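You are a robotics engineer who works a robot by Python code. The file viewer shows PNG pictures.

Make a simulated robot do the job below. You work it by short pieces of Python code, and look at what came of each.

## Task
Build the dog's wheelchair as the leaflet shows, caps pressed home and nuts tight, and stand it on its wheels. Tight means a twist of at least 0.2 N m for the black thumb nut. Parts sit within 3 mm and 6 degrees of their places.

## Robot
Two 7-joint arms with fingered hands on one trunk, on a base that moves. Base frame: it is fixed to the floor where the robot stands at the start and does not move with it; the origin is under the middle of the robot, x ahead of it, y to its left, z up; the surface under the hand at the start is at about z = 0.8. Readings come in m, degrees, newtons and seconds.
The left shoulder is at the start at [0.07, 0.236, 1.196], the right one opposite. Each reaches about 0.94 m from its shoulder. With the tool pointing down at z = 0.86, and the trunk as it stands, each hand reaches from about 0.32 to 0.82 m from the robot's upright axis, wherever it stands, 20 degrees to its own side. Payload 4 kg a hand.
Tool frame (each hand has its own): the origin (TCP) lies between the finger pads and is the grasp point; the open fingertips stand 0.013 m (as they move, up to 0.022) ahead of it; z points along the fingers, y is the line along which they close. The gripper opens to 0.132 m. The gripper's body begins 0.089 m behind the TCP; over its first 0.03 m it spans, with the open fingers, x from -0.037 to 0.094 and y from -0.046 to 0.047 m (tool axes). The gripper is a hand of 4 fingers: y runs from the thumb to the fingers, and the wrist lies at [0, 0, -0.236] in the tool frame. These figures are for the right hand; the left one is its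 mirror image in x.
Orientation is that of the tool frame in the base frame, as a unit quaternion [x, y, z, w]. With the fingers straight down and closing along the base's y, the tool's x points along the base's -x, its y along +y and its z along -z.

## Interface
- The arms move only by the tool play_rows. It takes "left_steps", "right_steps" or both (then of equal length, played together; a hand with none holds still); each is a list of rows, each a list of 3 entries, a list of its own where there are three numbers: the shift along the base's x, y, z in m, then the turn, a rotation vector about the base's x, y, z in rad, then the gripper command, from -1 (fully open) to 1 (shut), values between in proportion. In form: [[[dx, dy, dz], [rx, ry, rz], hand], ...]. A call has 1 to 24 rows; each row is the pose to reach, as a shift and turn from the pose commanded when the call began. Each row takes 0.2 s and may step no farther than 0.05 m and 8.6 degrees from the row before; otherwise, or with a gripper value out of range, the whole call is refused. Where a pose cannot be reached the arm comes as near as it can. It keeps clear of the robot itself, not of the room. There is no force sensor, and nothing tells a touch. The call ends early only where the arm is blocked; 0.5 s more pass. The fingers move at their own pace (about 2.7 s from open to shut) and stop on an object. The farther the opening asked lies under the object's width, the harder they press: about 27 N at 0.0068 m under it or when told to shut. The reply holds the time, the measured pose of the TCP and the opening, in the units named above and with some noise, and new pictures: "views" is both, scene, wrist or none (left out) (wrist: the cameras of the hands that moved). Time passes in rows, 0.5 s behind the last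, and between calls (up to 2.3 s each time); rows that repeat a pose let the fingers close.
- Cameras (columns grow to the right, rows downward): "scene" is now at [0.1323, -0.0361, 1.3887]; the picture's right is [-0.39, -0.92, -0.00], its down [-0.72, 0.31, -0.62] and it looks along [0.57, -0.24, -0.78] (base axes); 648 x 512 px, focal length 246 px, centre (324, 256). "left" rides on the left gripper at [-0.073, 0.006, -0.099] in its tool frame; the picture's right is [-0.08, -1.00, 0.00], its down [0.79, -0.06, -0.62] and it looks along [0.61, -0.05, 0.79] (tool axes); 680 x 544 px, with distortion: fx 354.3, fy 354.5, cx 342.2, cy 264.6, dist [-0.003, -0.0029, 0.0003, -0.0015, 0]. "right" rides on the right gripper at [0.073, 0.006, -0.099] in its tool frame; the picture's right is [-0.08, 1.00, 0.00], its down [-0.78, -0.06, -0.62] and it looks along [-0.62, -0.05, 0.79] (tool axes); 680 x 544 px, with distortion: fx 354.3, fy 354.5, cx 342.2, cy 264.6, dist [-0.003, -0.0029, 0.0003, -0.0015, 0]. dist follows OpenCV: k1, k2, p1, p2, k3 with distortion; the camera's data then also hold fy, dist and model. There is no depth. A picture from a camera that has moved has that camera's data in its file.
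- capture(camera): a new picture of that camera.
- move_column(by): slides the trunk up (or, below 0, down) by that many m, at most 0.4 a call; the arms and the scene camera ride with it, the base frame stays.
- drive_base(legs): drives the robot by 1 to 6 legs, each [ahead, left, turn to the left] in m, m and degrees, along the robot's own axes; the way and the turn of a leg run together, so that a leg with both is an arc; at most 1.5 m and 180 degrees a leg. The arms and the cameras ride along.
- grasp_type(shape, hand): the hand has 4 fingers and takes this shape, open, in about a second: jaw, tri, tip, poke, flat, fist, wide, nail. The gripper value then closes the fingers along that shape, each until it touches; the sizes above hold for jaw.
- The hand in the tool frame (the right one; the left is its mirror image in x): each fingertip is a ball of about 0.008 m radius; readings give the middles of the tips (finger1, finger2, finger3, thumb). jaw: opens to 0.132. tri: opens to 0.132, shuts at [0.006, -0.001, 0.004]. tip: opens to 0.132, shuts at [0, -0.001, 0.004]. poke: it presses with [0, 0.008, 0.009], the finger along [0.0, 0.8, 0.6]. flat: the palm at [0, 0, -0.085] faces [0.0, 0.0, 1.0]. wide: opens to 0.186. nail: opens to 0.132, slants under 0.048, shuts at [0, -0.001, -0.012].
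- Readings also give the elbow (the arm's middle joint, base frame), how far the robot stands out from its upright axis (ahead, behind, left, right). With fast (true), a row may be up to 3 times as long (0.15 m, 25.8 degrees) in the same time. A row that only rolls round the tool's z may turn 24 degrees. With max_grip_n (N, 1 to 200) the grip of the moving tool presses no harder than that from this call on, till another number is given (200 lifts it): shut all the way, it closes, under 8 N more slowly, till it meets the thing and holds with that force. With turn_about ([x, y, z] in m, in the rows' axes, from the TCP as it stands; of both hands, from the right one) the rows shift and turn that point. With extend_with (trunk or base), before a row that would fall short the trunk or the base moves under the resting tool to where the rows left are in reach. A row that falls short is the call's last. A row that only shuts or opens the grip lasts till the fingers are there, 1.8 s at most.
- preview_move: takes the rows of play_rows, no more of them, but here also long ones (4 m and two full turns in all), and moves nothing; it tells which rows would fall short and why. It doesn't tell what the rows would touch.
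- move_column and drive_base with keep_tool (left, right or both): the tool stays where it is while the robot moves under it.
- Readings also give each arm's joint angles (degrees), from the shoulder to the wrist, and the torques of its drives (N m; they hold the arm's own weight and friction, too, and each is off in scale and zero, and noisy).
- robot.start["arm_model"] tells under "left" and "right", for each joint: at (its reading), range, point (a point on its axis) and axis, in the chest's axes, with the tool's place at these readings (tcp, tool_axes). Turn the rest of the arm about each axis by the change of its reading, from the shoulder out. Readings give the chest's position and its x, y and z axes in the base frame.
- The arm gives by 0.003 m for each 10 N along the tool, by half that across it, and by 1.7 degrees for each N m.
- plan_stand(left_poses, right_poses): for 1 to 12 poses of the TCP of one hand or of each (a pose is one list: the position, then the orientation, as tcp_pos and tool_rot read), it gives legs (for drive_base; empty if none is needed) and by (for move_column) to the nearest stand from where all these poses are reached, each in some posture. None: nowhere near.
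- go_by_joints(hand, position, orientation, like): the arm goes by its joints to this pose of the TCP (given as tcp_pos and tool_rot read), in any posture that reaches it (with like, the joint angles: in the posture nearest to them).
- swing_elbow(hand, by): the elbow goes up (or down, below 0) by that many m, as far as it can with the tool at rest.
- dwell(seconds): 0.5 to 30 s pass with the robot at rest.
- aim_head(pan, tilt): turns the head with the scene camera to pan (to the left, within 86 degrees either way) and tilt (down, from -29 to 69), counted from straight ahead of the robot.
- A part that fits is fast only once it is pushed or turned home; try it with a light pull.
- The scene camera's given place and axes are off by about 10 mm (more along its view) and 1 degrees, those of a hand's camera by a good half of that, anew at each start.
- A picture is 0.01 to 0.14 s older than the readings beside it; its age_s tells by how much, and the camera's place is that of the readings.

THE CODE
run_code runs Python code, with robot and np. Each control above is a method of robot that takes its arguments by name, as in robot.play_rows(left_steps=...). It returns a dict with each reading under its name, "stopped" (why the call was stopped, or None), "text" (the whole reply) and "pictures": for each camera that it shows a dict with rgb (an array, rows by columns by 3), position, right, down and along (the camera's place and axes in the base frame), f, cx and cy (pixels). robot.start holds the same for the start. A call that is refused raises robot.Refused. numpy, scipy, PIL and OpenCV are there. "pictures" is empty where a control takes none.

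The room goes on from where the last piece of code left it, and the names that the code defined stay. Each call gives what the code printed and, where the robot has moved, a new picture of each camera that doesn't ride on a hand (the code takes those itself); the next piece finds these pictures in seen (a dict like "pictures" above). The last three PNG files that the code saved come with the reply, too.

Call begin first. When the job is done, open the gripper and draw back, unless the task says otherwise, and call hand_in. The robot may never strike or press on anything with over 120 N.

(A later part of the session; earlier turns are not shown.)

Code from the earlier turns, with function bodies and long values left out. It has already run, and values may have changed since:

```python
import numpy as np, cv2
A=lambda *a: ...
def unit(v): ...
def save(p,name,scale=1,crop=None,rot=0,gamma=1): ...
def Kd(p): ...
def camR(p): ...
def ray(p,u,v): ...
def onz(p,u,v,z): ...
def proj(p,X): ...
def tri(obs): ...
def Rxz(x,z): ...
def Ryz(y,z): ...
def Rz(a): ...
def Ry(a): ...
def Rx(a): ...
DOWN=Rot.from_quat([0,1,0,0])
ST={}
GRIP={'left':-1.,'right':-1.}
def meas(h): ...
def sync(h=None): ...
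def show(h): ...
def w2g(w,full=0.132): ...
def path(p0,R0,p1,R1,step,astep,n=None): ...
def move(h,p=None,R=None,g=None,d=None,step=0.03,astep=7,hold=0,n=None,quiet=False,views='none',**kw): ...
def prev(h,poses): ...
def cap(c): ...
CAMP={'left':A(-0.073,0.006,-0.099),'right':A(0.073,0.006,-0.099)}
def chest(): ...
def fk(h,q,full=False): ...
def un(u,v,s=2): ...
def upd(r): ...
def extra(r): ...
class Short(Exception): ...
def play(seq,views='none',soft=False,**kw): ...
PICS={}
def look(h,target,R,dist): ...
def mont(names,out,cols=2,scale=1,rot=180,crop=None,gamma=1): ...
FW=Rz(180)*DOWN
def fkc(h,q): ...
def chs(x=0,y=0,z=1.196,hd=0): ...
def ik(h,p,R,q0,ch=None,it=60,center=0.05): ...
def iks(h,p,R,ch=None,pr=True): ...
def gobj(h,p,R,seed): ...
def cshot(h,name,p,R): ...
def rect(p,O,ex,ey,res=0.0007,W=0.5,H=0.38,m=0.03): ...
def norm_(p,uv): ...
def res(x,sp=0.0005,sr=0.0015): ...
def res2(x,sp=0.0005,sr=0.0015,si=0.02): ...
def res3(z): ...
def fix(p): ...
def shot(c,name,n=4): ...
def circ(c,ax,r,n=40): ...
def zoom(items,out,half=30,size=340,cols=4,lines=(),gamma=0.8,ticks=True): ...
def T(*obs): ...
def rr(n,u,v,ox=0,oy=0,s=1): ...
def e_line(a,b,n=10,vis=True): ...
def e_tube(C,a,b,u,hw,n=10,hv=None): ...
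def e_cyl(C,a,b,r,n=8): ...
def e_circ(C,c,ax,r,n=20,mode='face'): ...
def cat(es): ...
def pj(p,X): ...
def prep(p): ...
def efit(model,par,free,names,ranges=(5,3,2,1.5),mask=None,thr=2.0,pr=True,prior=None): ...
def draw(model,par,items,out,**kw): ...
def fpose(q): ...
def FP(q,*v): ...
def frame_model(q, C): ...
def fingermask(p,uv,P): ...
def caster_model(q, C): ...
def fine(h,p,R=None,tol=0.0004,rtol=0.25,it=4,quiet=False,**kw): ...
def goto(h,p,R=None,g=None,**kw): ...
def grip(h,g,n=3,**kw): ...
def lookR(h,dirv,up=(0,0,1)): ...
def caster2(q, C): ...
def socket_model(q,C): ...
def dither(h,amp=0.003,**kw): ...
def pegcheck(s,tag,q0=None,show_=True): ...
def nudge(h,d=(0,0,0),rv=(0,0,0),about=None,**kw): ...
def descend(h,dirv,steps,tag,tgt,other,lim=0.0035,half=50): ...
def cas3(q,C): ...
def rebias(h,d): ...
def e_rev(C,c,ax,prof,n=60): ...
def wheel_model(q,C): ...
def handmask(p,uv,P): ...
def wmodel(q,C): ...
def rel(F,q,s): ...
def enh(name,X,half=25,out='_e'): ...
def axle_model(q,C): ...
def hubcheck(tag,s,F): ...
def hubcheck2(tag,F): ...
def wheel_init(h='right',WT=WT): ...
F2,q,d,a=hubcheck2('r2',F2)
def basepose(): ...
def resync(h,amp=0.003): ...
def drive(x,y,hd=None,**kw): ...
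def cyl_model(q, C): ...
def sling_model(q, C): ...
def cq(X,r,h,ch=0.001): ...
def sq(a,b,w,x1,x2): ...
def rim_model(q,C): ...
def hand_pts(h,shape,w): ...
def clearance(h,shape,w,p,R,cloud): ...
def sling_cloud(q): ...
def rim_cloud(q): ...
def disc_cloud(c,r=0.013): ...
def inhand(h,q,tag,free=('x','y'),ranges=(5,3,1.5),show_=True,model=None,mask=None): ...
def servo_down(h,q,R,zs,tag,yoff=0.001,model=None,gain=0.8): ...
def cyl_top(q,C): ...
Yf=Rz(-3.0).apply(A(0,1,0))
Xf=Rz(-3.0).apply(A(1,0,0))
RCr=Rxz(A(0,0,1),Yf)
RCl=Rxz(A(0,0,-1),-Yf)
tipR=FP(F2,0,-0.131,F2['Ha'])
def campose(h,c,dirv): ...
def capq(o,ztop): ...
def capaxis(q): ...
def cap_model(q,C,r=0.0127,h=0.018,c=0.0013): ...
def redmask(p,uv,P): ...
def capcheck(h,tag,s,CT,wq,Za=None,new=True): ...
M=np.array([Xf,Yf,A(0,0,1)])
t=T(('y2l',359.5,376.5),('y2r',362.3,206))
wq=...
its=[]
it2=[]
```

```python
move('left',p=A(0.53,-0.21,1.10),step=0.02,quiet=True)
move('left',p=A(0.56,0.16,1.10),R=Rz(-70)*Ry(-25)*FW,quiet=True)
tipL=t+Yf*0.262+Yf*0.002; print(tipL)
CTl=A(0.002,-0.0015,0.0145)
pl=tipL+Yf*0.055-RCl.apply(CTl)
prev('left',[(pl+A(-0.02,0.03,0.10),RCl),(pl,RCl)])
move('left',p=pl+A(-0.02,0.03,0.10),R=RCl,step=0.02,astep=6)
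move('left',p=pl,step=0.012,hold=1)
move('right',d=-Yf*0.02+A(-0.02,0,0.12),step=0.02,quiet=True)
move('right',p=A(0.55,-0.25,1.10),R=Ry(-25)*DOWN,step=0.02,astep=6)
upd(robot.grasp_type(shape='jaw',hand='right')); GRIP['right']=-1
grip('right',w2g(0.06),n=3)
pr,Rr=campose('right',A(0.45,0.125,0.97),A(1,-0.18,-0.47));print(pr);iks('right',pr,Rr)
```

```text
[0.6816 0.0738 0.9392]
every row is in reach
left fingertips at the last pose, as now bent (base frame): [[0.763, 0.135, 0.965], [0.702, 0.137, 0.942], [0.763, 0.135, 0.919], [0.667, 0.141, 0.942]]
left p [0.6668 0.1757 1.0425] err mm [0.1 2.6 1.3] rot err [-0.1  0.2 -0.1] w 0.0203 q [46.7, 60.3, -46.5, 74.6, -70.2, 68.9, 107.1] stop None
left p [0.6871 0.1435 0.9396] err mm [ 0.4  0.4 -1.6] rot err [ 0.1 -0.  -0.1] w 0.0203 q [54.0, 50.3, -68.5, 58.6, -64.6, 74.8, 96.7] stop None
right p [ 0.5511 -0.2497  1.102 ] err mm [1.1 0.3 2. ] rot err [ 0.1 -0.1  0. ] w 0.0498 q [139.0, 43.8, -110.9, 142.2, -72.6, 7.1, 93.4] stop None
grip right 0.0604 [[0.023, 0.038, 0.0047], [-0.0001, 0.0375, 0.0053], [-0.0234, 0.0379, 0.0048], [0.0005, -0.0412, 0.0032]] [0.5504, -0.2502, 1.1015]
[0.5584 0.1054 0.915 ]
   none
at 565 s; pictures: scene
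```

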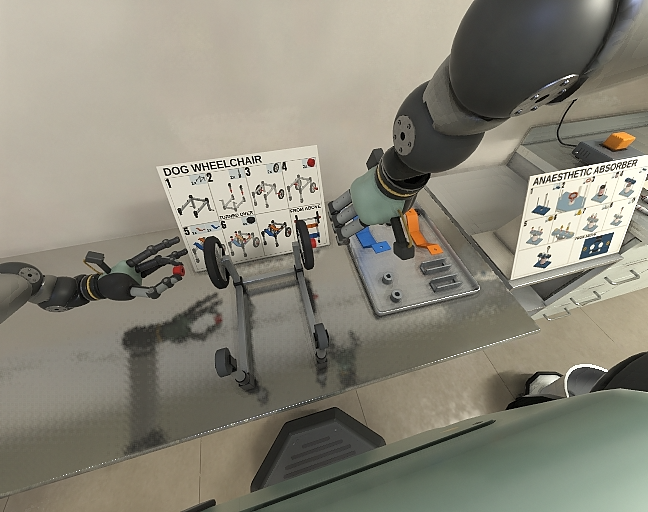

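```python
lib16 = r'''
def seg(a,b,r,n=None):
    a=np.array(a,float);b=np.array(b,float);n=n or max(2,int(np.linalg.norm(b-a)/0.008))
    return np.vstack([circ(a+(b-a)*t,b-a,r,8) for t in np.linspace(0,1,n)])
def chair_local():
    W=0.085;L=0.2555;Ha=0.1047;out=[seg((0,-W,0),(0,W,0),0.010)]
    for s in(1,-1):
        out+=[seg((0,s*W,0),(-L,s*W,0),0.010),seg((0,s*W,0),(0,s*W,Ha+.01),0.010),seg((0,s*W,-0.033),(0,s*W,0.012),0.015),seg((-L,s*W,-0.033),(-L,s*W,0.012),0.015),seg((-L,s*W,0),(-L,s*W,0.13),0.011),
              seg((-L,s*(W-.012),0.148),(-L,s*(W+.012),0.148),0.022),seg((0,s*0.118,Ha),(0,s*0.137,Ha),0.0125)]
        for yy in(0.097,0.118):
            for r in(0.065,0.05,0.035,0.02): out.append(circ((0,s*yy,Ha),(0,1,0),r,48))
    return np.vstack(out)
CHL=chair_local()
def chair_cloud(F): o,M=fpose(F);return o+CHL@M.T
'''
open('lib16.py','w').write(lib16); exec(lib16)
F2=dict(F2,y=F2['y']-0.002,x=0.676)
cl=chair_cloud(F2)
for cx,cy,cz in((0.48,0.10,0.98),(0.49,0.11,0.975),(0.50,0.10,0.99),(0.50,0.12,0.98)):
    for rl in(0,12):
        R_=Rx(rl)*lookR('right',A(1,-0.1,-0.42));p_=A(cx,cy,cz)-R_.apply(CAMP['right'])
        o=iks('right',p_,R_,pr=False);print(cx,cy,cz,rl,np.round(p_,3),{k:(np.round(v[0]),round(v[1])) for k,v in o.items() if k=='cur'},round(clearance('right','jaw',0.06,p_,R_,cl)[0],3))
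```

```text
0.48 0.1 0.98 0 [0.592 0.089 0.929] {'cur': (array([ 108.,  -23., -111.,   92.,  -74.,  -10.,  113.]), 0)} 0.017
0.48 0.1 0.98 12 [0.592 0.1   0.928] {'cur': (array([ 104.,  -14., -108.,   99.,  -69.,  -20.,  114.]), 9)} 0.02
0.49 0.11 0.975 0 [0.602 0.099 0.924] {} 0.01
0.49 0.11 0.975 12 [0.602 0.11  0.923] {'cur': (array([ 102.,  -15., -107.,   95.,  -69.,  -21.,  111.]), 8)} 0.011
0.5 0.1 0.99 0 [0.612 0.089 0.939] {'cur': (array([ 109.,  -22., -111.,   89.,  -74.,   -9.,  109.]), 1)} -0.002
0.5 0.1 0.99 12 [0.612 0.1   0.938] {'cur': (array([ 104.,  -13., -108.,   97.,  -68.,  -19.,  111.]), 10)} -0.001
0.5 0.12 0.98 0 [0.612 0.109 0.929] {} -0.002
0.5 0.12 0.98 12 [0.612 0.12  0.928] {'cur': (array([ 101.,  -16., -107.,   92.,  -69.,  -20.,  109.]), 7)} 0.004
at 565 s; pictures: none, as the robot has not moved
```

```python
R_=Rx(14)*lookR('right',A(1,-0.1,-0.42));p_=A(0.46,0.105,0.98)-R_.apply(CAMP['right']);print(p_,clearance('right','jaw',0.06,p_,R_,cl));iks('right',p_,R_)
print([round(clearance('right','jaw',0.06,p_+A(0,0,z),R_,cl)[0],3) for z in np.arange(0,0.17,0.02)])
move('right',p=p_+A(0,0,0.16),R=R_,quiet=True)
move('right',p=p_,step=0.015,hold=1)
shot('left','y4l',6);shot('right','y4r',6);mont(['y4l','y4r'],'m.png',2,1.2)
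zoom([('y4r',tipL+Yf*0.028,65),('y4l',tipL+Yf*0.03,65)],'z1.png',size=680)
```

```text
[0.5716 0.1064 0.9279] (np.float64(0.030399180586310734), array([ 0.078,  0.006, -0.105]), array([0.446 , 0.0533, 0.9909]))
   cur [ 104.  -15. -108.  102.  -69.  -22.  119.] margin 8 elbow [ 0.5  -0.19  1.32]
   nat [  30.   -7.  -66.  108.   11. -104.  -30.] margin 11 elbow [ 0.36 -0.23  0.95]
[np.float64(0.03), np.float64(0.031), np.float64(0.036), np.float64(0.043), np.float64(0.051), np.float64(0.061), np.float64(0.074), np.float64(0.088), np.float64(0.103)]
right p [0.5731 0.1062 0.9291] err mm [ 1.5 -0.2  1.2] rot err [0.  0.2 0.2] w 0.0605 q [110.1, -17.0, -112.0, 103.8, -62.7, -18.2, 121.8] stop None
at 571 s; pictures: scene, m.png, z1.png
```

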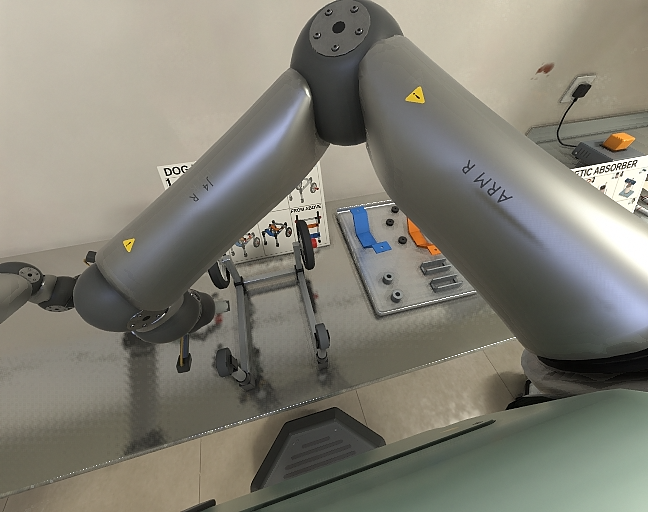

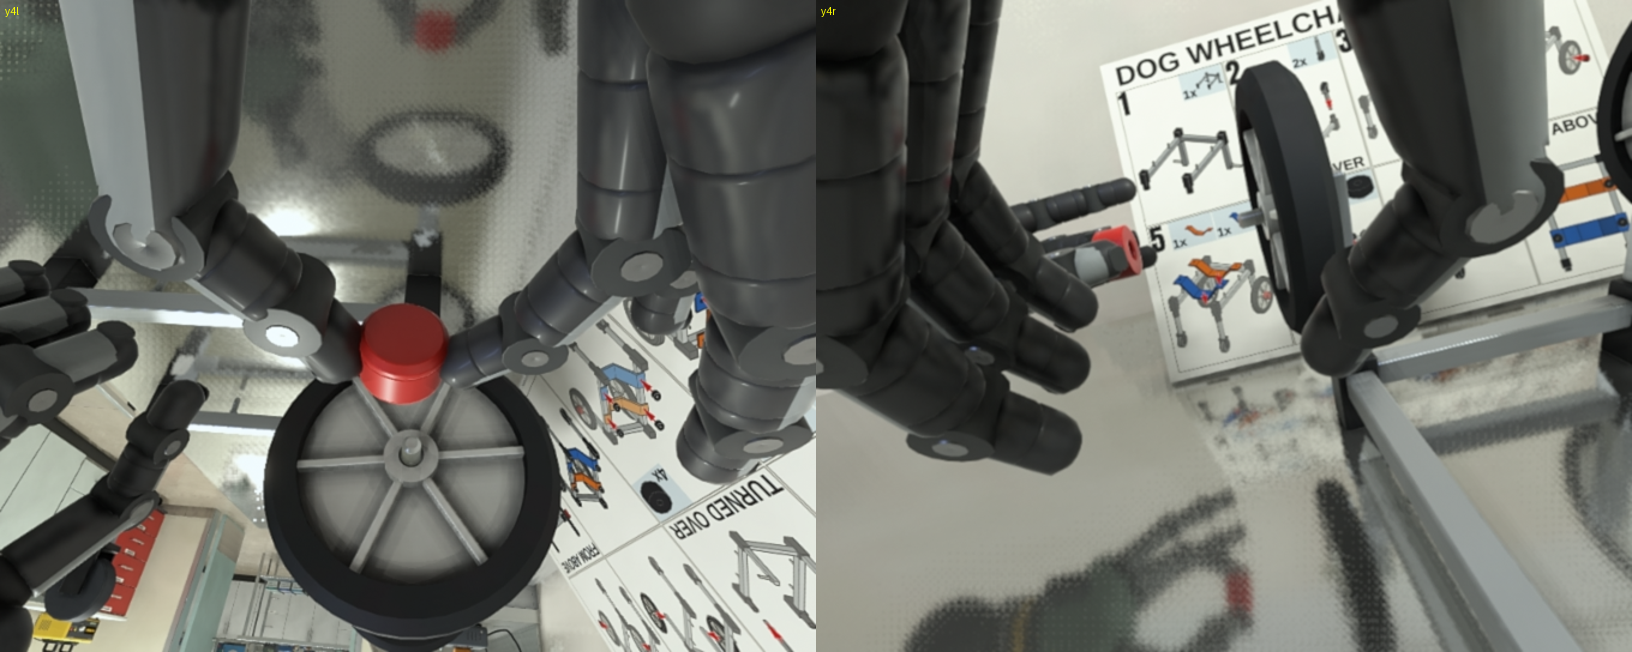

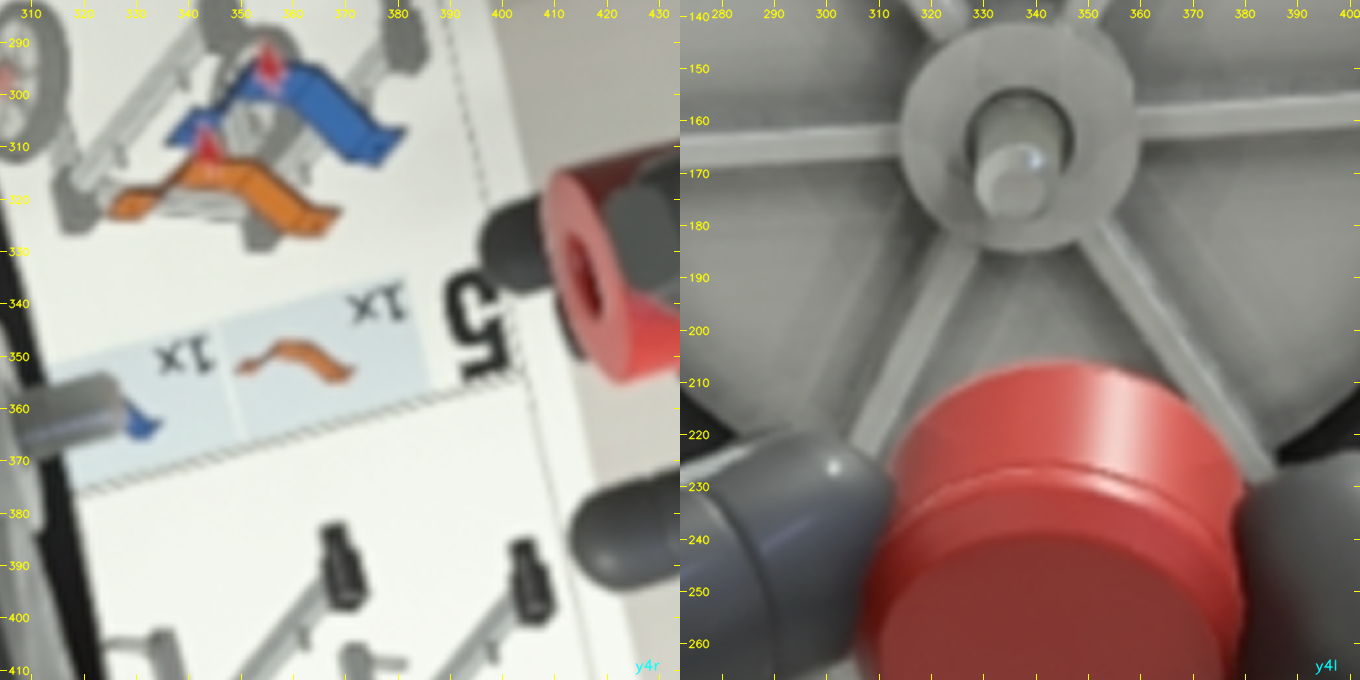

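```python
def cap2(q,C):
    es=cap_model(q,C);o=A(q['x'],q['y'],q['z']);Z=capaxis(q)
    see=(unit(C-o)@-Z)>0.15
    es+=[(a,b,v&see) for a,b,v in e_circ(C,o,-Z,0.0124,40,'near')+e_circ(C,o,-Z,0.0053,16,'all')]
    return es
def capfit(h,tag,o0,Z0):
    own=tag+h[0];oth=tag+('l' if h=='right' else 'r');m,Rm=meas(h)
    c=efit(cap_model,capq(m+Rm.apply(o0),Rm.apply(Z0)),['x','y','z','u','v'],[own],ranges=(6,3,2,1.5),mask=redmask,prior=dict(u=3,v=3))
    return c
c=capfit('left','y4',CTl,unit(A(0,0.1,-1)))
uvl=proj(PICS['y4l'],A(c['x'],c['y'],c['z']));print(uvl,capaxis(c))
o=T(('y4r',415.8,334.7),('y4l',*uvl));t=T(('y4r',327,358.5),('y4l',336.3,172.8))
c2=efit(cap2,dict(c,x=o[0],y=o[1],z=o[2]),['x','y','z','u','v'],['y4r'],ranges=(3,2,1.5),mask=redmask,prior=dict(x=0.0005));print(capaxis(c2))
print(np.round(M@(t-o)*1000,1),M@capaxis(c),M@capaxis(c2))
draw(cap2,c2,[('y4r',o,35)],'z1.png',size=600);draw(cap2,c,[('y4l',o,60)],'z2.png',size=600)
```

```text
n 42 mad px 0.51 {'x': 0.6839, 'y': 0.1289, 'z': 0.9372, 'u': -12.785, 'v': -10.9527}
[338.1743 238.7031] [-0.0606  0.9803  0.1878]
[0.6842 0.1316 0.9391] [[0.0, -0.1], [-0.0, -0.2]]
[0.6822 0.0754 0.9393] [[-0.1, 0.5], [0.0, 0.6]]
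n 36 mad px 0.47 {'x': 0.6842, 'y': 0.1321, 'z': 0.9385, 'u': -14.6151, 'v': -11.4232}
[-0.0901  0.9768  0.1943]
[  0.9 -56.3   0.2] [-0.1118  0.9758  0.1878] [-0.1411  0.9708  0.1943]
at 571 s; pictures: z1.png, z2.png
```

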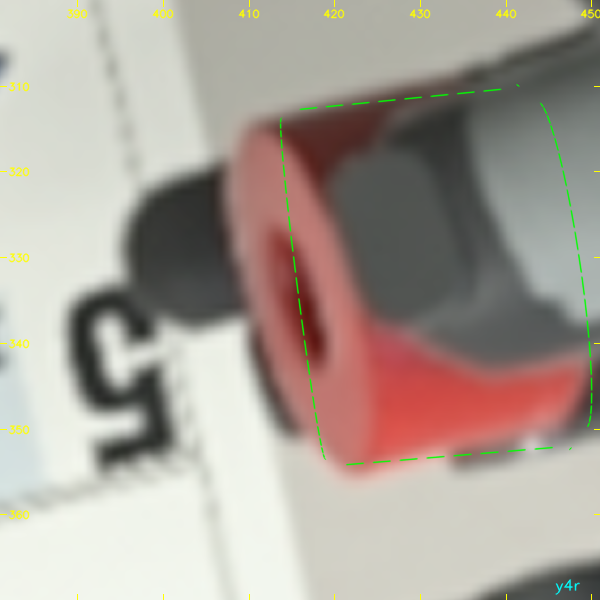

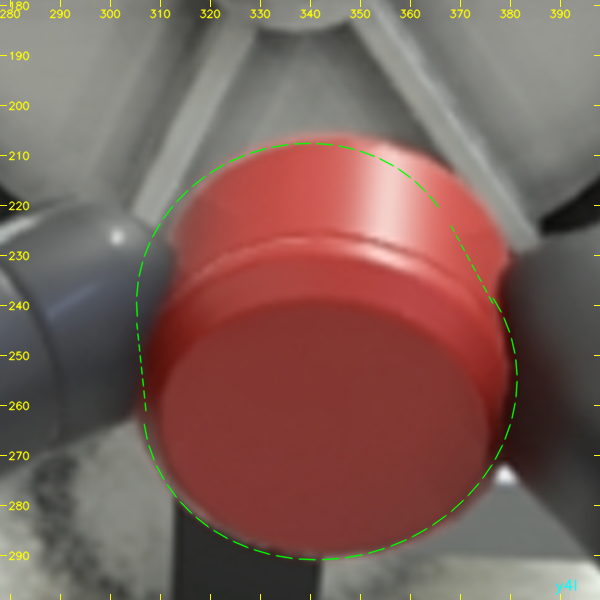

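```python
o=T(('y4r',415.8,334.7),('y4l',345,235.5))
c=efit(cap2,capq(o,Yf+0.11*Xf),['x','y','z','u','v'],['y4r','y4l'],ranges=(2,1.5,1.5),mask=redmask,prior=dict(u=3,v=3))
o=A(c['x'],c['y'],c['z']);print(np.round(M@(t-o)*1000,1),M@capaxis(c),proj(PICS['y4l'],o))
draw(cap2,c,[('y4r',o,35),('y4l',o,60)],'z1.png',size=600)
```

```text
[0.6816 0.131  0.9398] [[-0.1, 0.4], [0.1, 0.7]]
n 119 mad px 0.35 {'x': 0.681, 'y': 0.1305, 'z': 0.9398, 'u': 1.3651, 'v': -0.2972}
[  4.  -55.   -0.4] [0.133  0.9911 0.005 ] [346.7791 235.6653]
at 571 s; pictures: z1.png
```

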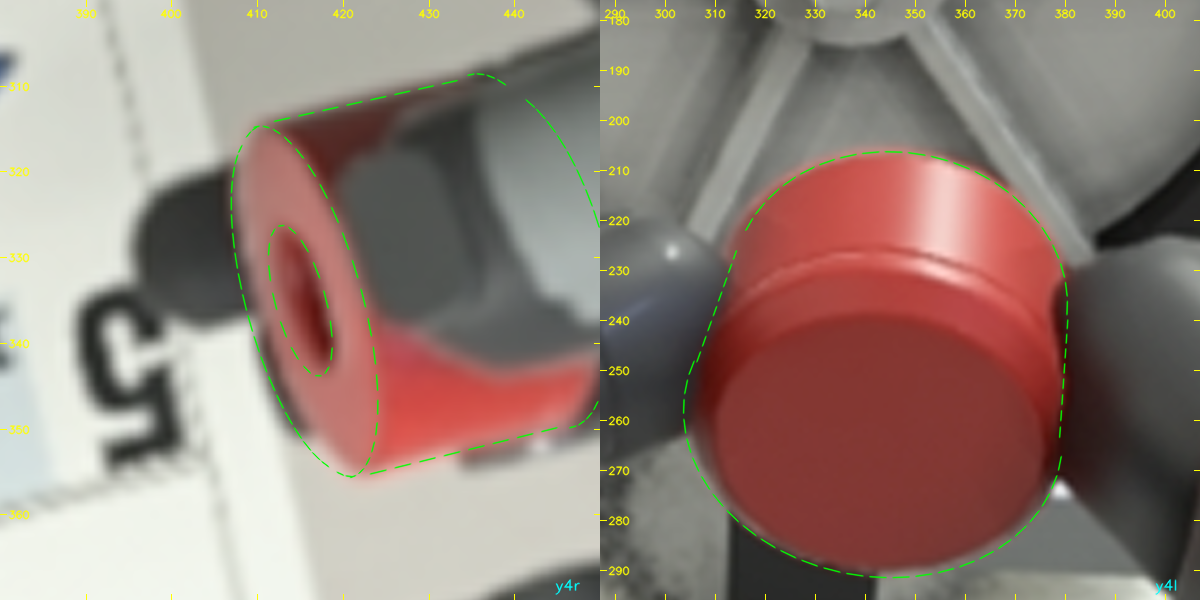

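```python
nudge('left',t-o+Yf*0.023-Xf*0.0005,(0,0,6),o,step=0.005,astep=1.5,hold=1)
shot('left','y5l',6);shot('right','y5r',6)
zoom([('y5r',t+Yf*0.012,40),('y5l',(342,225),60)],'z1.png',size=680)
```

```text
left p [0.686  0.1103 0.9401] err mm [-1.2 -1.3 -0.7] rot err [-0.  -0.   0.1] w 0.0203 q [34.2, 49.3, -39.5, 71.8, -60.8, 56.7, 106.8] stop None
at 573 s; pictures: scene, z1.png
```

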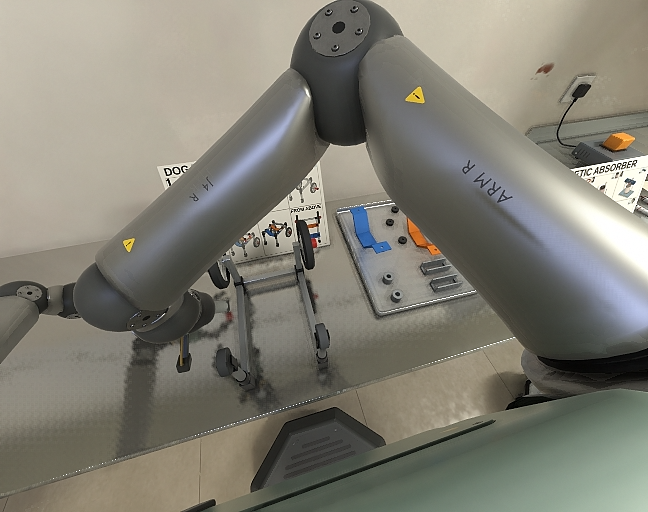

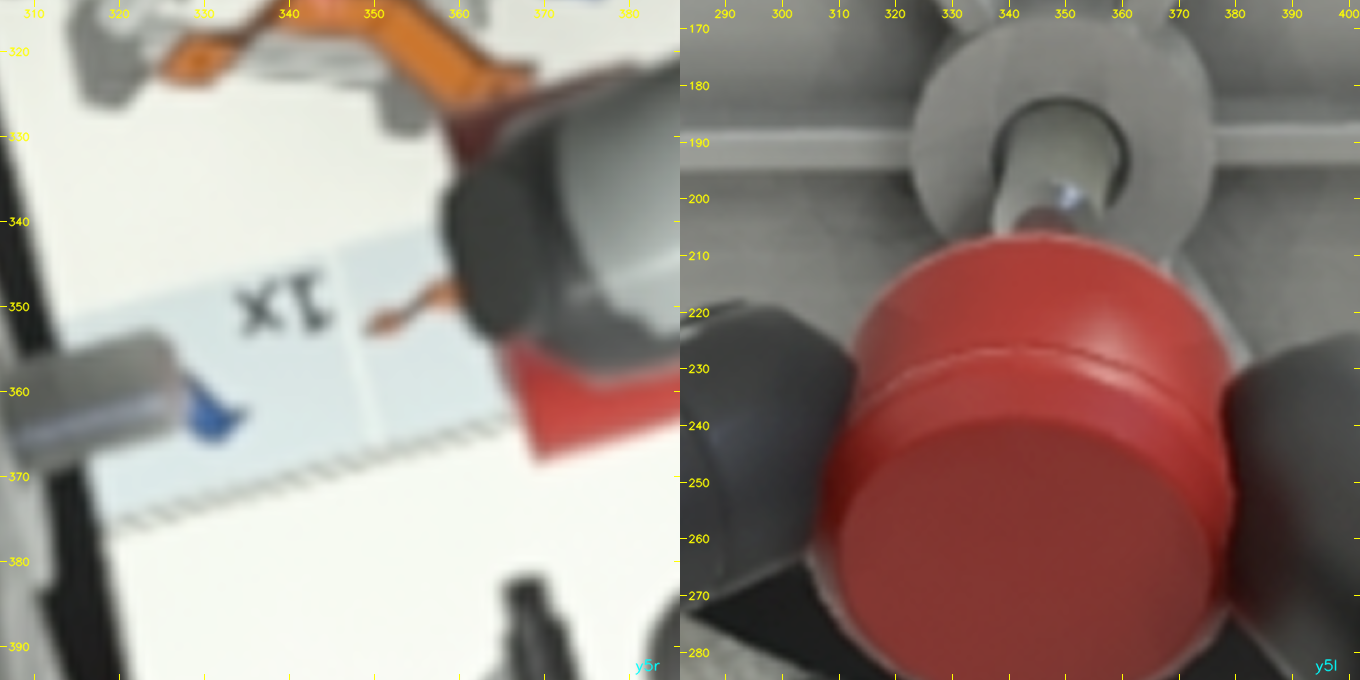

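```python
t=T(('y5r',327.3,358.4),('y5l',346.5,206.5));o=T(('y5r',363.7,348),('y5l',345.8,235.6));h0=T(('y5r',306,364),('y5l',349.2,192.3))
print(np.round(M@(t-o)*1000,1),np.round(M@(h0-o)*1000,1))
nudge('left',t-o+Yf*0.004,step=0.003,hold=1)
shot('left','y6l',6);shot('right','y6r',6)
print(proj(PICS['y5l'],np.array([o,o-Yf*0.018])))
zoom([('y6r',(330,358),35),('y6l',(346,215),45)],'z1.png',size=680)
```

```text
[0.6844 0.0753 0.9393] [[-0.3, 1.0], [0.0, 1.5]]
[0.6837 0.0982 0.9396] [[-0.5, 1.7], [0.2, 2.9]]
[0.6837 0.062  0.9393] [[-0.2, 1.0], [-0.0, 1.3]]
[  1.9 -22.8  -0.2] [  1.9 -36.1  -0.3]
left p [0.688  0.0925 0.9393] err mm [-0.1 -0.3 -1.2] rot err [-0.1 -0.1  0.2] w 0.0203 q [33.3, 47.6, -38.1, 73.2, -59.9, 54.2, 108.2] stop None
[[345.9718 238.4737]
 [350.1363 213.8259]]
at 574 s; pictures: scene, z1.png
```

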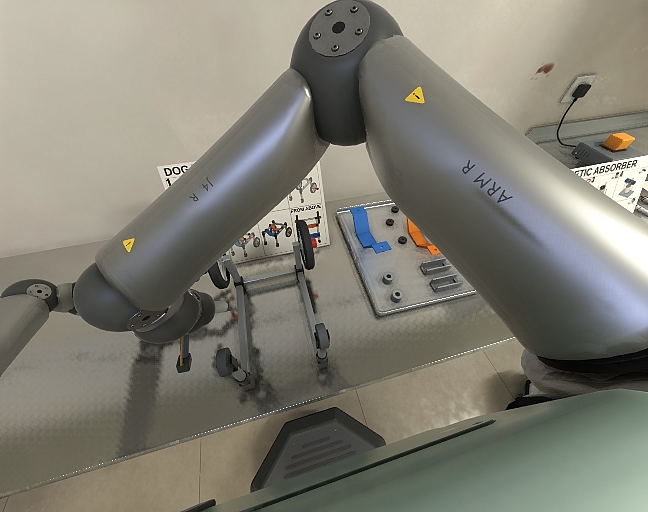

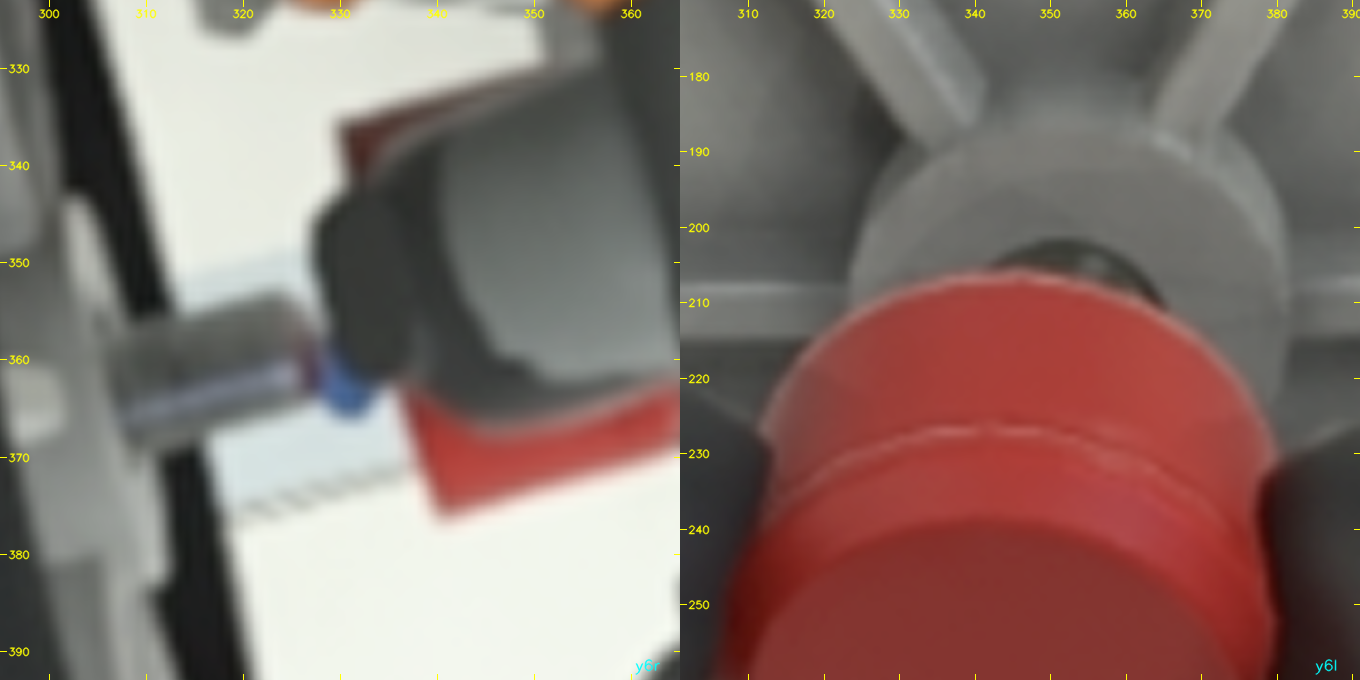

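```python
nudge('left',-Xf*0.0007+A(0,0,0.0002)-Yf*0.003,step=0.001,hold=0)
its=[];it2=[]
for i,s_ in enumerate([0,0.003,0.003,0.003]):
    if s_: move('left',d=-Yf*s_,step=0.001)
    shot('right','p%d'%i,3); shot('left','pr%d'%i,2); its.append(('p%d'%i,(325,360),40)); it2.append(('pr%d'%i,(345,230),70))
zoom(its+it2,'z1.png',size=400,cols=4)
```

```text
left p [0.6862 0.0893 0.9411] err mm [-1.  -0.5  0.4] rot err [0.1 0.1 0.2] w 0.0203 q [32.5, 47.6, -37.2, 74.3, -59.6, 53.4, 108.8] stop None
left p [0.6864 0.0869 0.9411] err mm [-0.7  0.1  0.4] rot err [-0.  -0.   0.1] w 0.0203 q [32.4, 47.3, -37.0, 74.5, -59.5, 53.1, 109.0] stop None
left p [0.6878 0.0835 0.9428] err mm [ 0.9 -0.3  2.1] rot err [0.2 0.1 0. ] w 0.0203 q [32.4, 47.0, -36.8, 74.7, -59.3, 52.5, 109.4] stop None
left p [0.6875 0.0811 0.942 ] err mm [0.7 0.3 1.3] rot err [ 0.1 -0.1  0.3] w 0.0204 q [32.1, 46.9, -36.4, 75.1, -59.1, 52.1, 109.6] stop None
at 579 s; pictures: scene, z1.png
```

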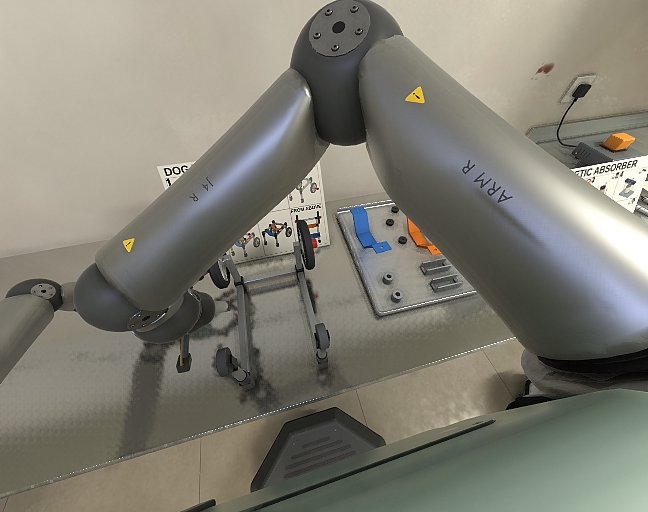

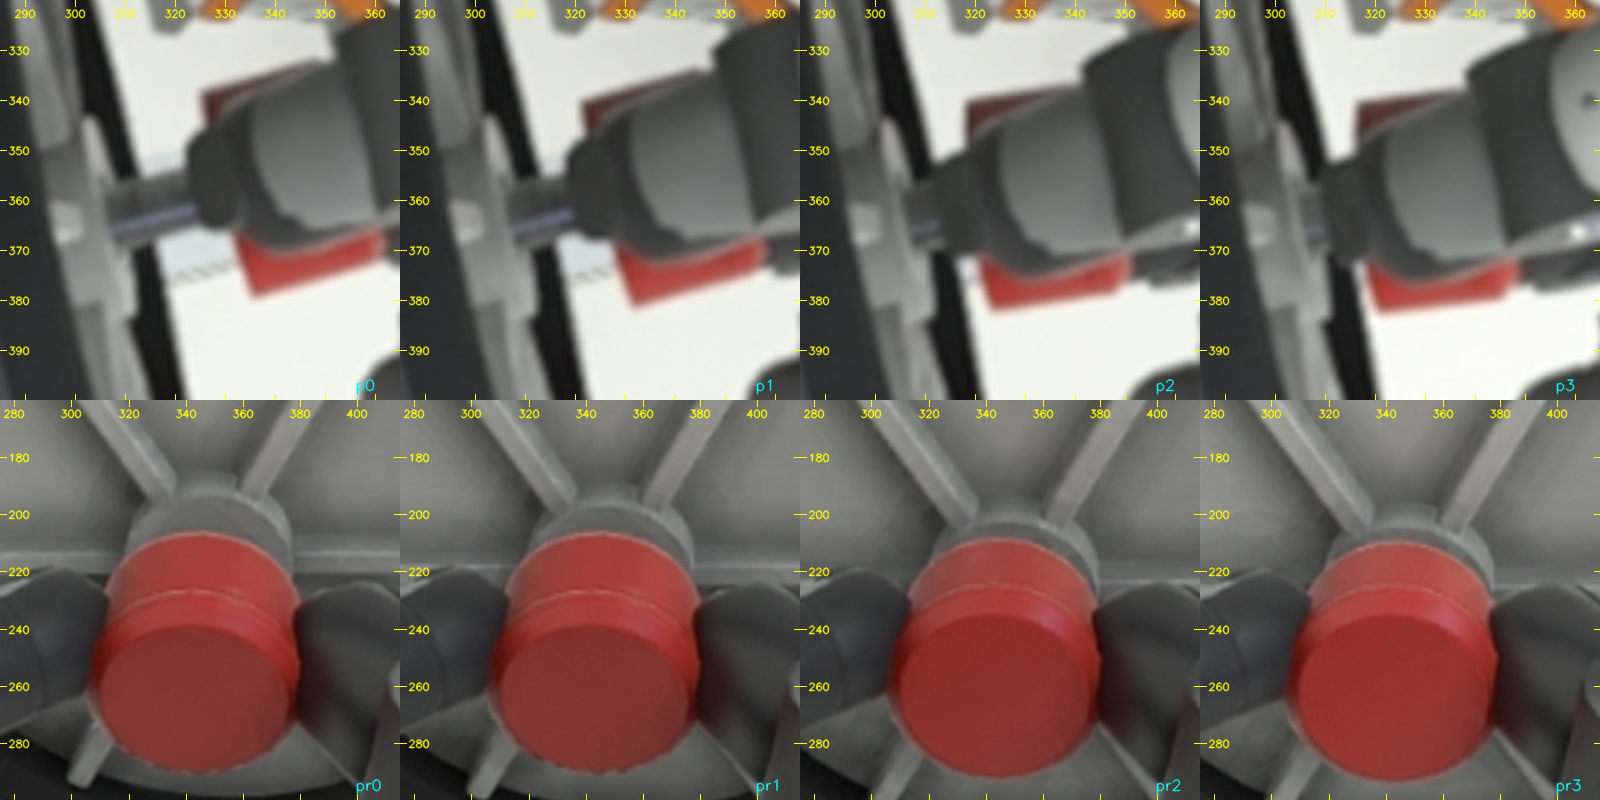

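```python
its=[];it2=[]
for i,d_ in enumerate([A(0,0,-0.0015)-Xf*0.0004,-Yf*0.003,-Yf*0.003]):
    move('left',d=d_,step=0.001)
    shot('right','p%d'%i,3); shot('left','pr%d'%i,2); its.append(('p%d'%i,(325,360),40)); it2.append(('pr%d'%i,(345,230),70))
zoom(its+it2,'z1.png',size=450,cols=3)
```

```text
left p [0.6858 0.0803 0.9413] err mm [-0.6 -0.5  2.1] rot err [-0.  -0.   0.1] w 0.0208 q [31.8, 46.8, -36.3, 75.4, -59.0, 51.9, 109.7] stop None
left p [0.6856 0.0773 0.9405] err mm [-0.6 -0.5  1.3] rot err [-0.1  0.1  0. ] w 0.021 q [32.1, 47.4, -37.9, 76.1, -56.5, 52.4, 111.2] stop None
left p [0.6849 0.0754 0.9406] err mm [-1.1  0.6  1.4] rot err [ 0.1 -0.1  0. ] w 0.0206 q [31.8, 47.2, -37.7, 76.5, -56.4, 52.0, 111.4] stop None
at 582 s; pictures: scene, z1.png
```

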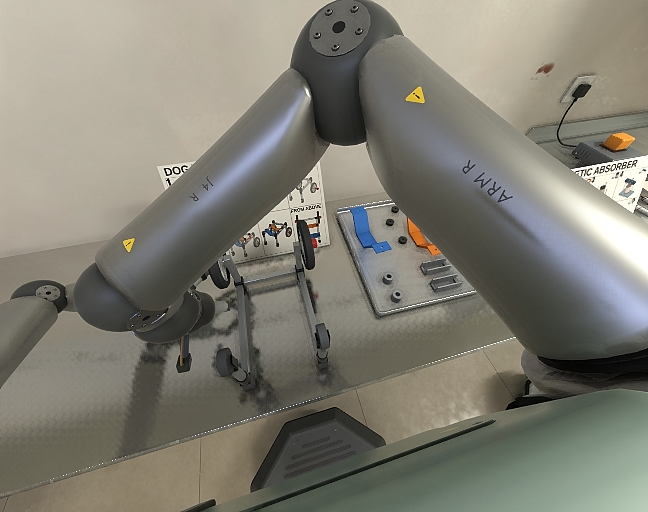

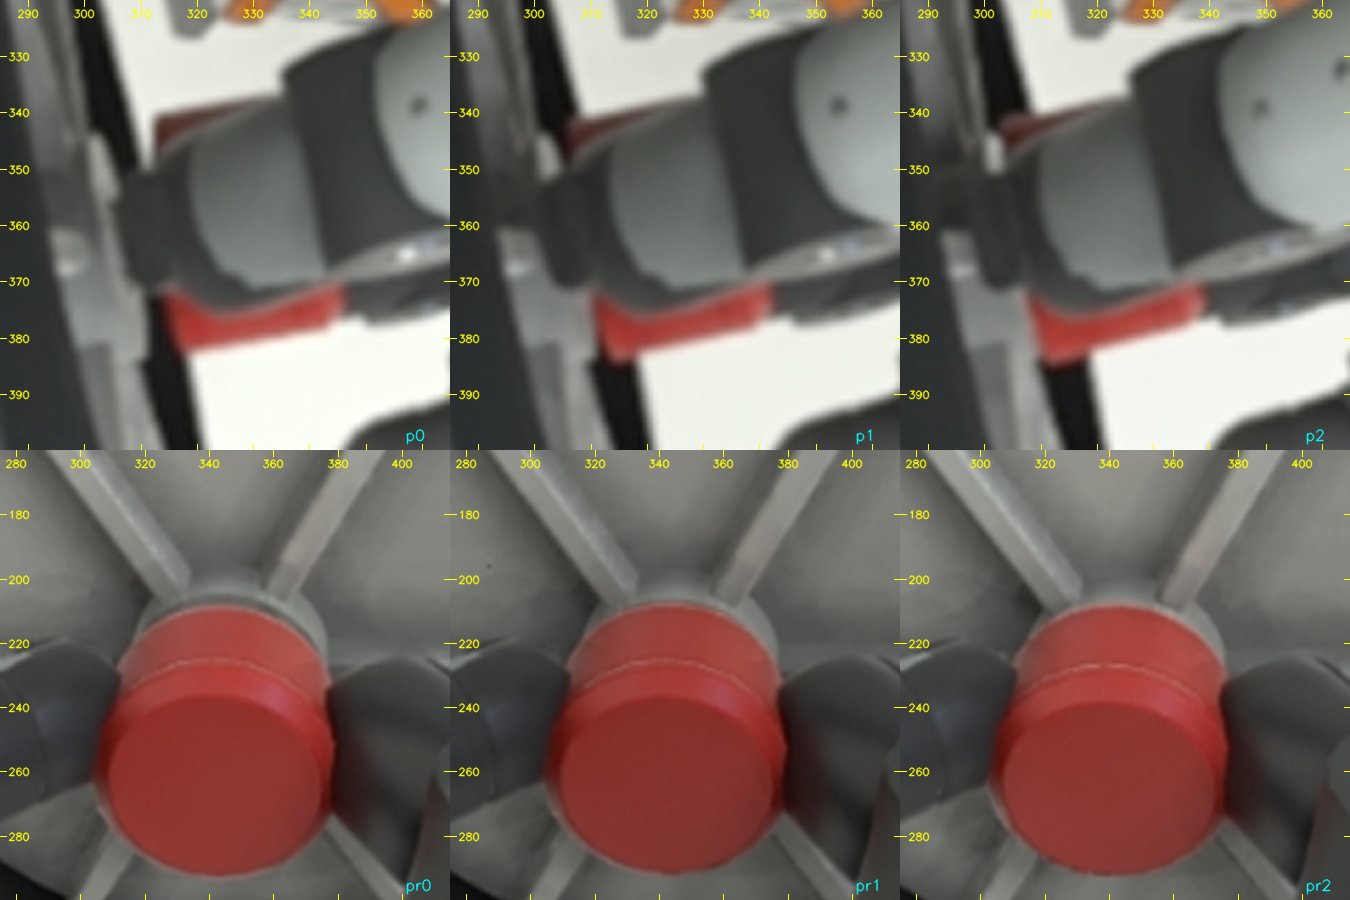

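```python
grip('left',w2g(0.05),n=5)
move('left',d=Yf*0.06,step=0.008,quiet=True)
shot('right','z2',6); shot('left','z2l',4)
zoom([('z2',(320,360),45),('z2l',(345,170),70)],'z1.png',size=600)
capL=T(('z2',*rr('z2',0,0)[1:]),('z2l',345,170)) if False else None
upd(robot.grasp_type(shape='jaw',hand='left')); GRIP['left']=-1
move('right',d=A(0,0,0.17),step=0.02,quiet=True)
move('right',p=A(0.56,-0.26,1.09),R=Rz(-30)*Ry(-20)*DOWN,g=1,quiet=True)
move('right',p=tipR-Yf*0.09+A(-0.02,0,0.10),R=RCr,step=0.02,astep=6,quiet=True)
move('right',p=tipR-Yf*0.07,step=0.012,hold=2)
move('left',p=t+Yf*0.07,R=RCl,g=1,step=0.01,hold=12)
shot('left','z3l');shot('right','z3r');mont(['z3l','z3r'],'m.png',2,1.2)
print(ST['left_fingertips'],ST['right_fingertips'])
```

```text
grip left 0.0511 [[-0.0235, 0.0997, -0.0094], [0.0, 0.0329, 0.0048], [0.0228, 0.1002, -0.0098], [0.0, -0.0354, 0.0038]] [0.6842, 0.0751, 0.9406]
right p [ 0.667  -0.2551  0.938 ] err mm [-0.2 -0.2 -0.4] rot err [-0.  -0.1  0.1] w 0.0002 q [59.6, 54.7, -93.3, 74.7, 5.0, 70.3, 151.3] stop None
left p [0.6878 0.1457 0.9394] err mm [-0.3  0.5  0.1] rot err [ 0.   0.  -0.2] w 0.0346 q [54.2, 50.5, -68.9, 58.7, -64.3, 75.5, 97.0] stop None
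[[-0.0231, 0.0284, 0.0062], [-0.0006, 0.0191, 0.0052], [0.0232, 0.0187, 0.005], [-0.0004, -0.032, 0.0044]] [[0.023, -0.0015, 0.0035], [0.0, 0.0097, 0.008], [-0.0235, 0.0003, 0.0036], [0.0002, -0.0018, 0.0024]]
at 607 s; pictures: scene, z1.png, m.png
```

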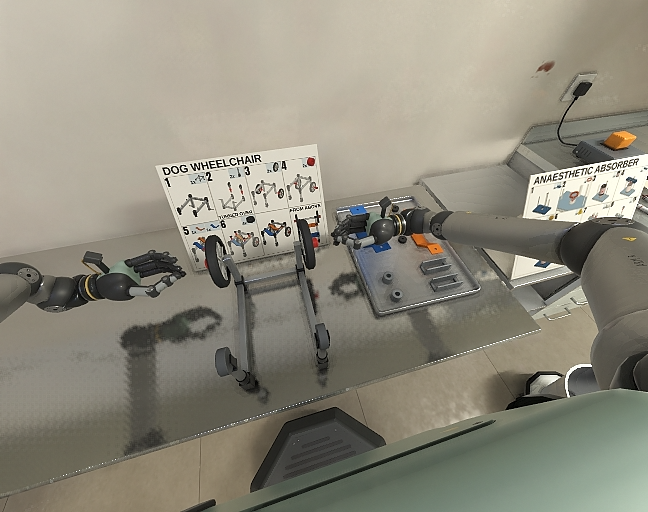

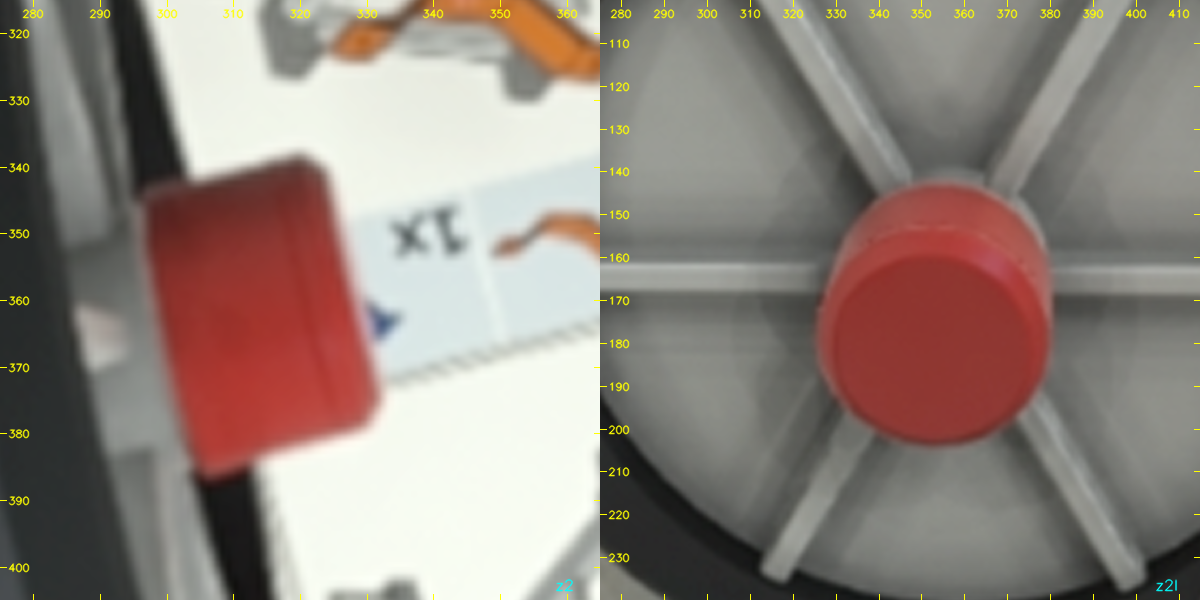

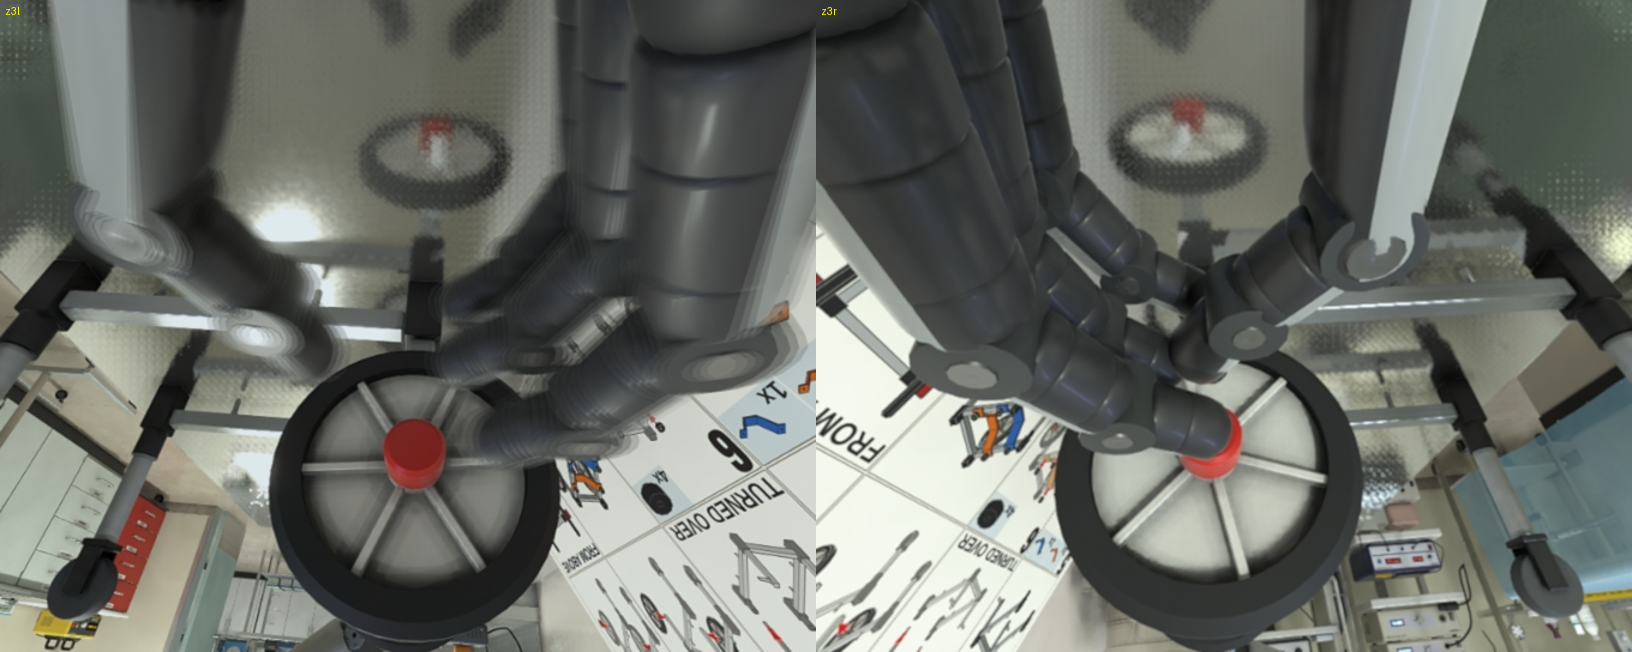

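```python
for h in('left','right'):
    upd(robot.grasp_type(shape='poke',hand=h)); GRIP[h]=-1
upd(robot.dwell(seconds=1.5))
print(ST['left_fingertips'],ST['right_fingertips'])
shot('left','z4l');shot('right','z4r')
wqR=efit(wheel_model,dict(wq,hub=0),['x','y','z','yaw','ry'],['z3r'],ranges=(6,4,2,1.5),mask=lambda p,uv,P:uv[:,1]<160)
wL=t-Yf*0.027
wqL=efit(wheel_model,dict(wq,hub=0,x=wL[0],y=wL[1],z=wL[2]),['x','y','z','yaw','ry'],['z3l'],ranges=(6,4,2,1.5),mask=lambda p,uv,P:uv[:,1]<160)
draw(lambda _,C:wheel_model(wqR,C),None,[('z4r',(340,200),220)],'z1.png',size=680);draw(lambda _,C:wheel_model(wqL,C),None,[('z4l',(340,200),220)],'z2.png',size=680)
```

```text
[[-0.0231, 0.0107, -0.033], [0.0006, 0.0113, -0.0329], [0.023, 0.011, -0.0334], [-0.0005, 0.0009, 0.0026]] [[0.0227, 0.0109, -0.0332], [-0.0005, 0.0117, -0.0321], [-0.0235, 0.0106, -0.0325], [-0.0004, -0.0001, 0.0041]]
n 56 mad px 0.19 {'x': 0.6703, 'y': -0.1677, 'z': 0.9377, 'yaw': 86.3515, 'ry': -0.0788}
n 54 mad px 0.2 {'x': 0.6825, 'y': 0.0463, 'z': 0.9372, 'yaw': 87.1586, 'ry': -0.0061}
at 613 s; pictures: scene, z1.png, z2.png
```

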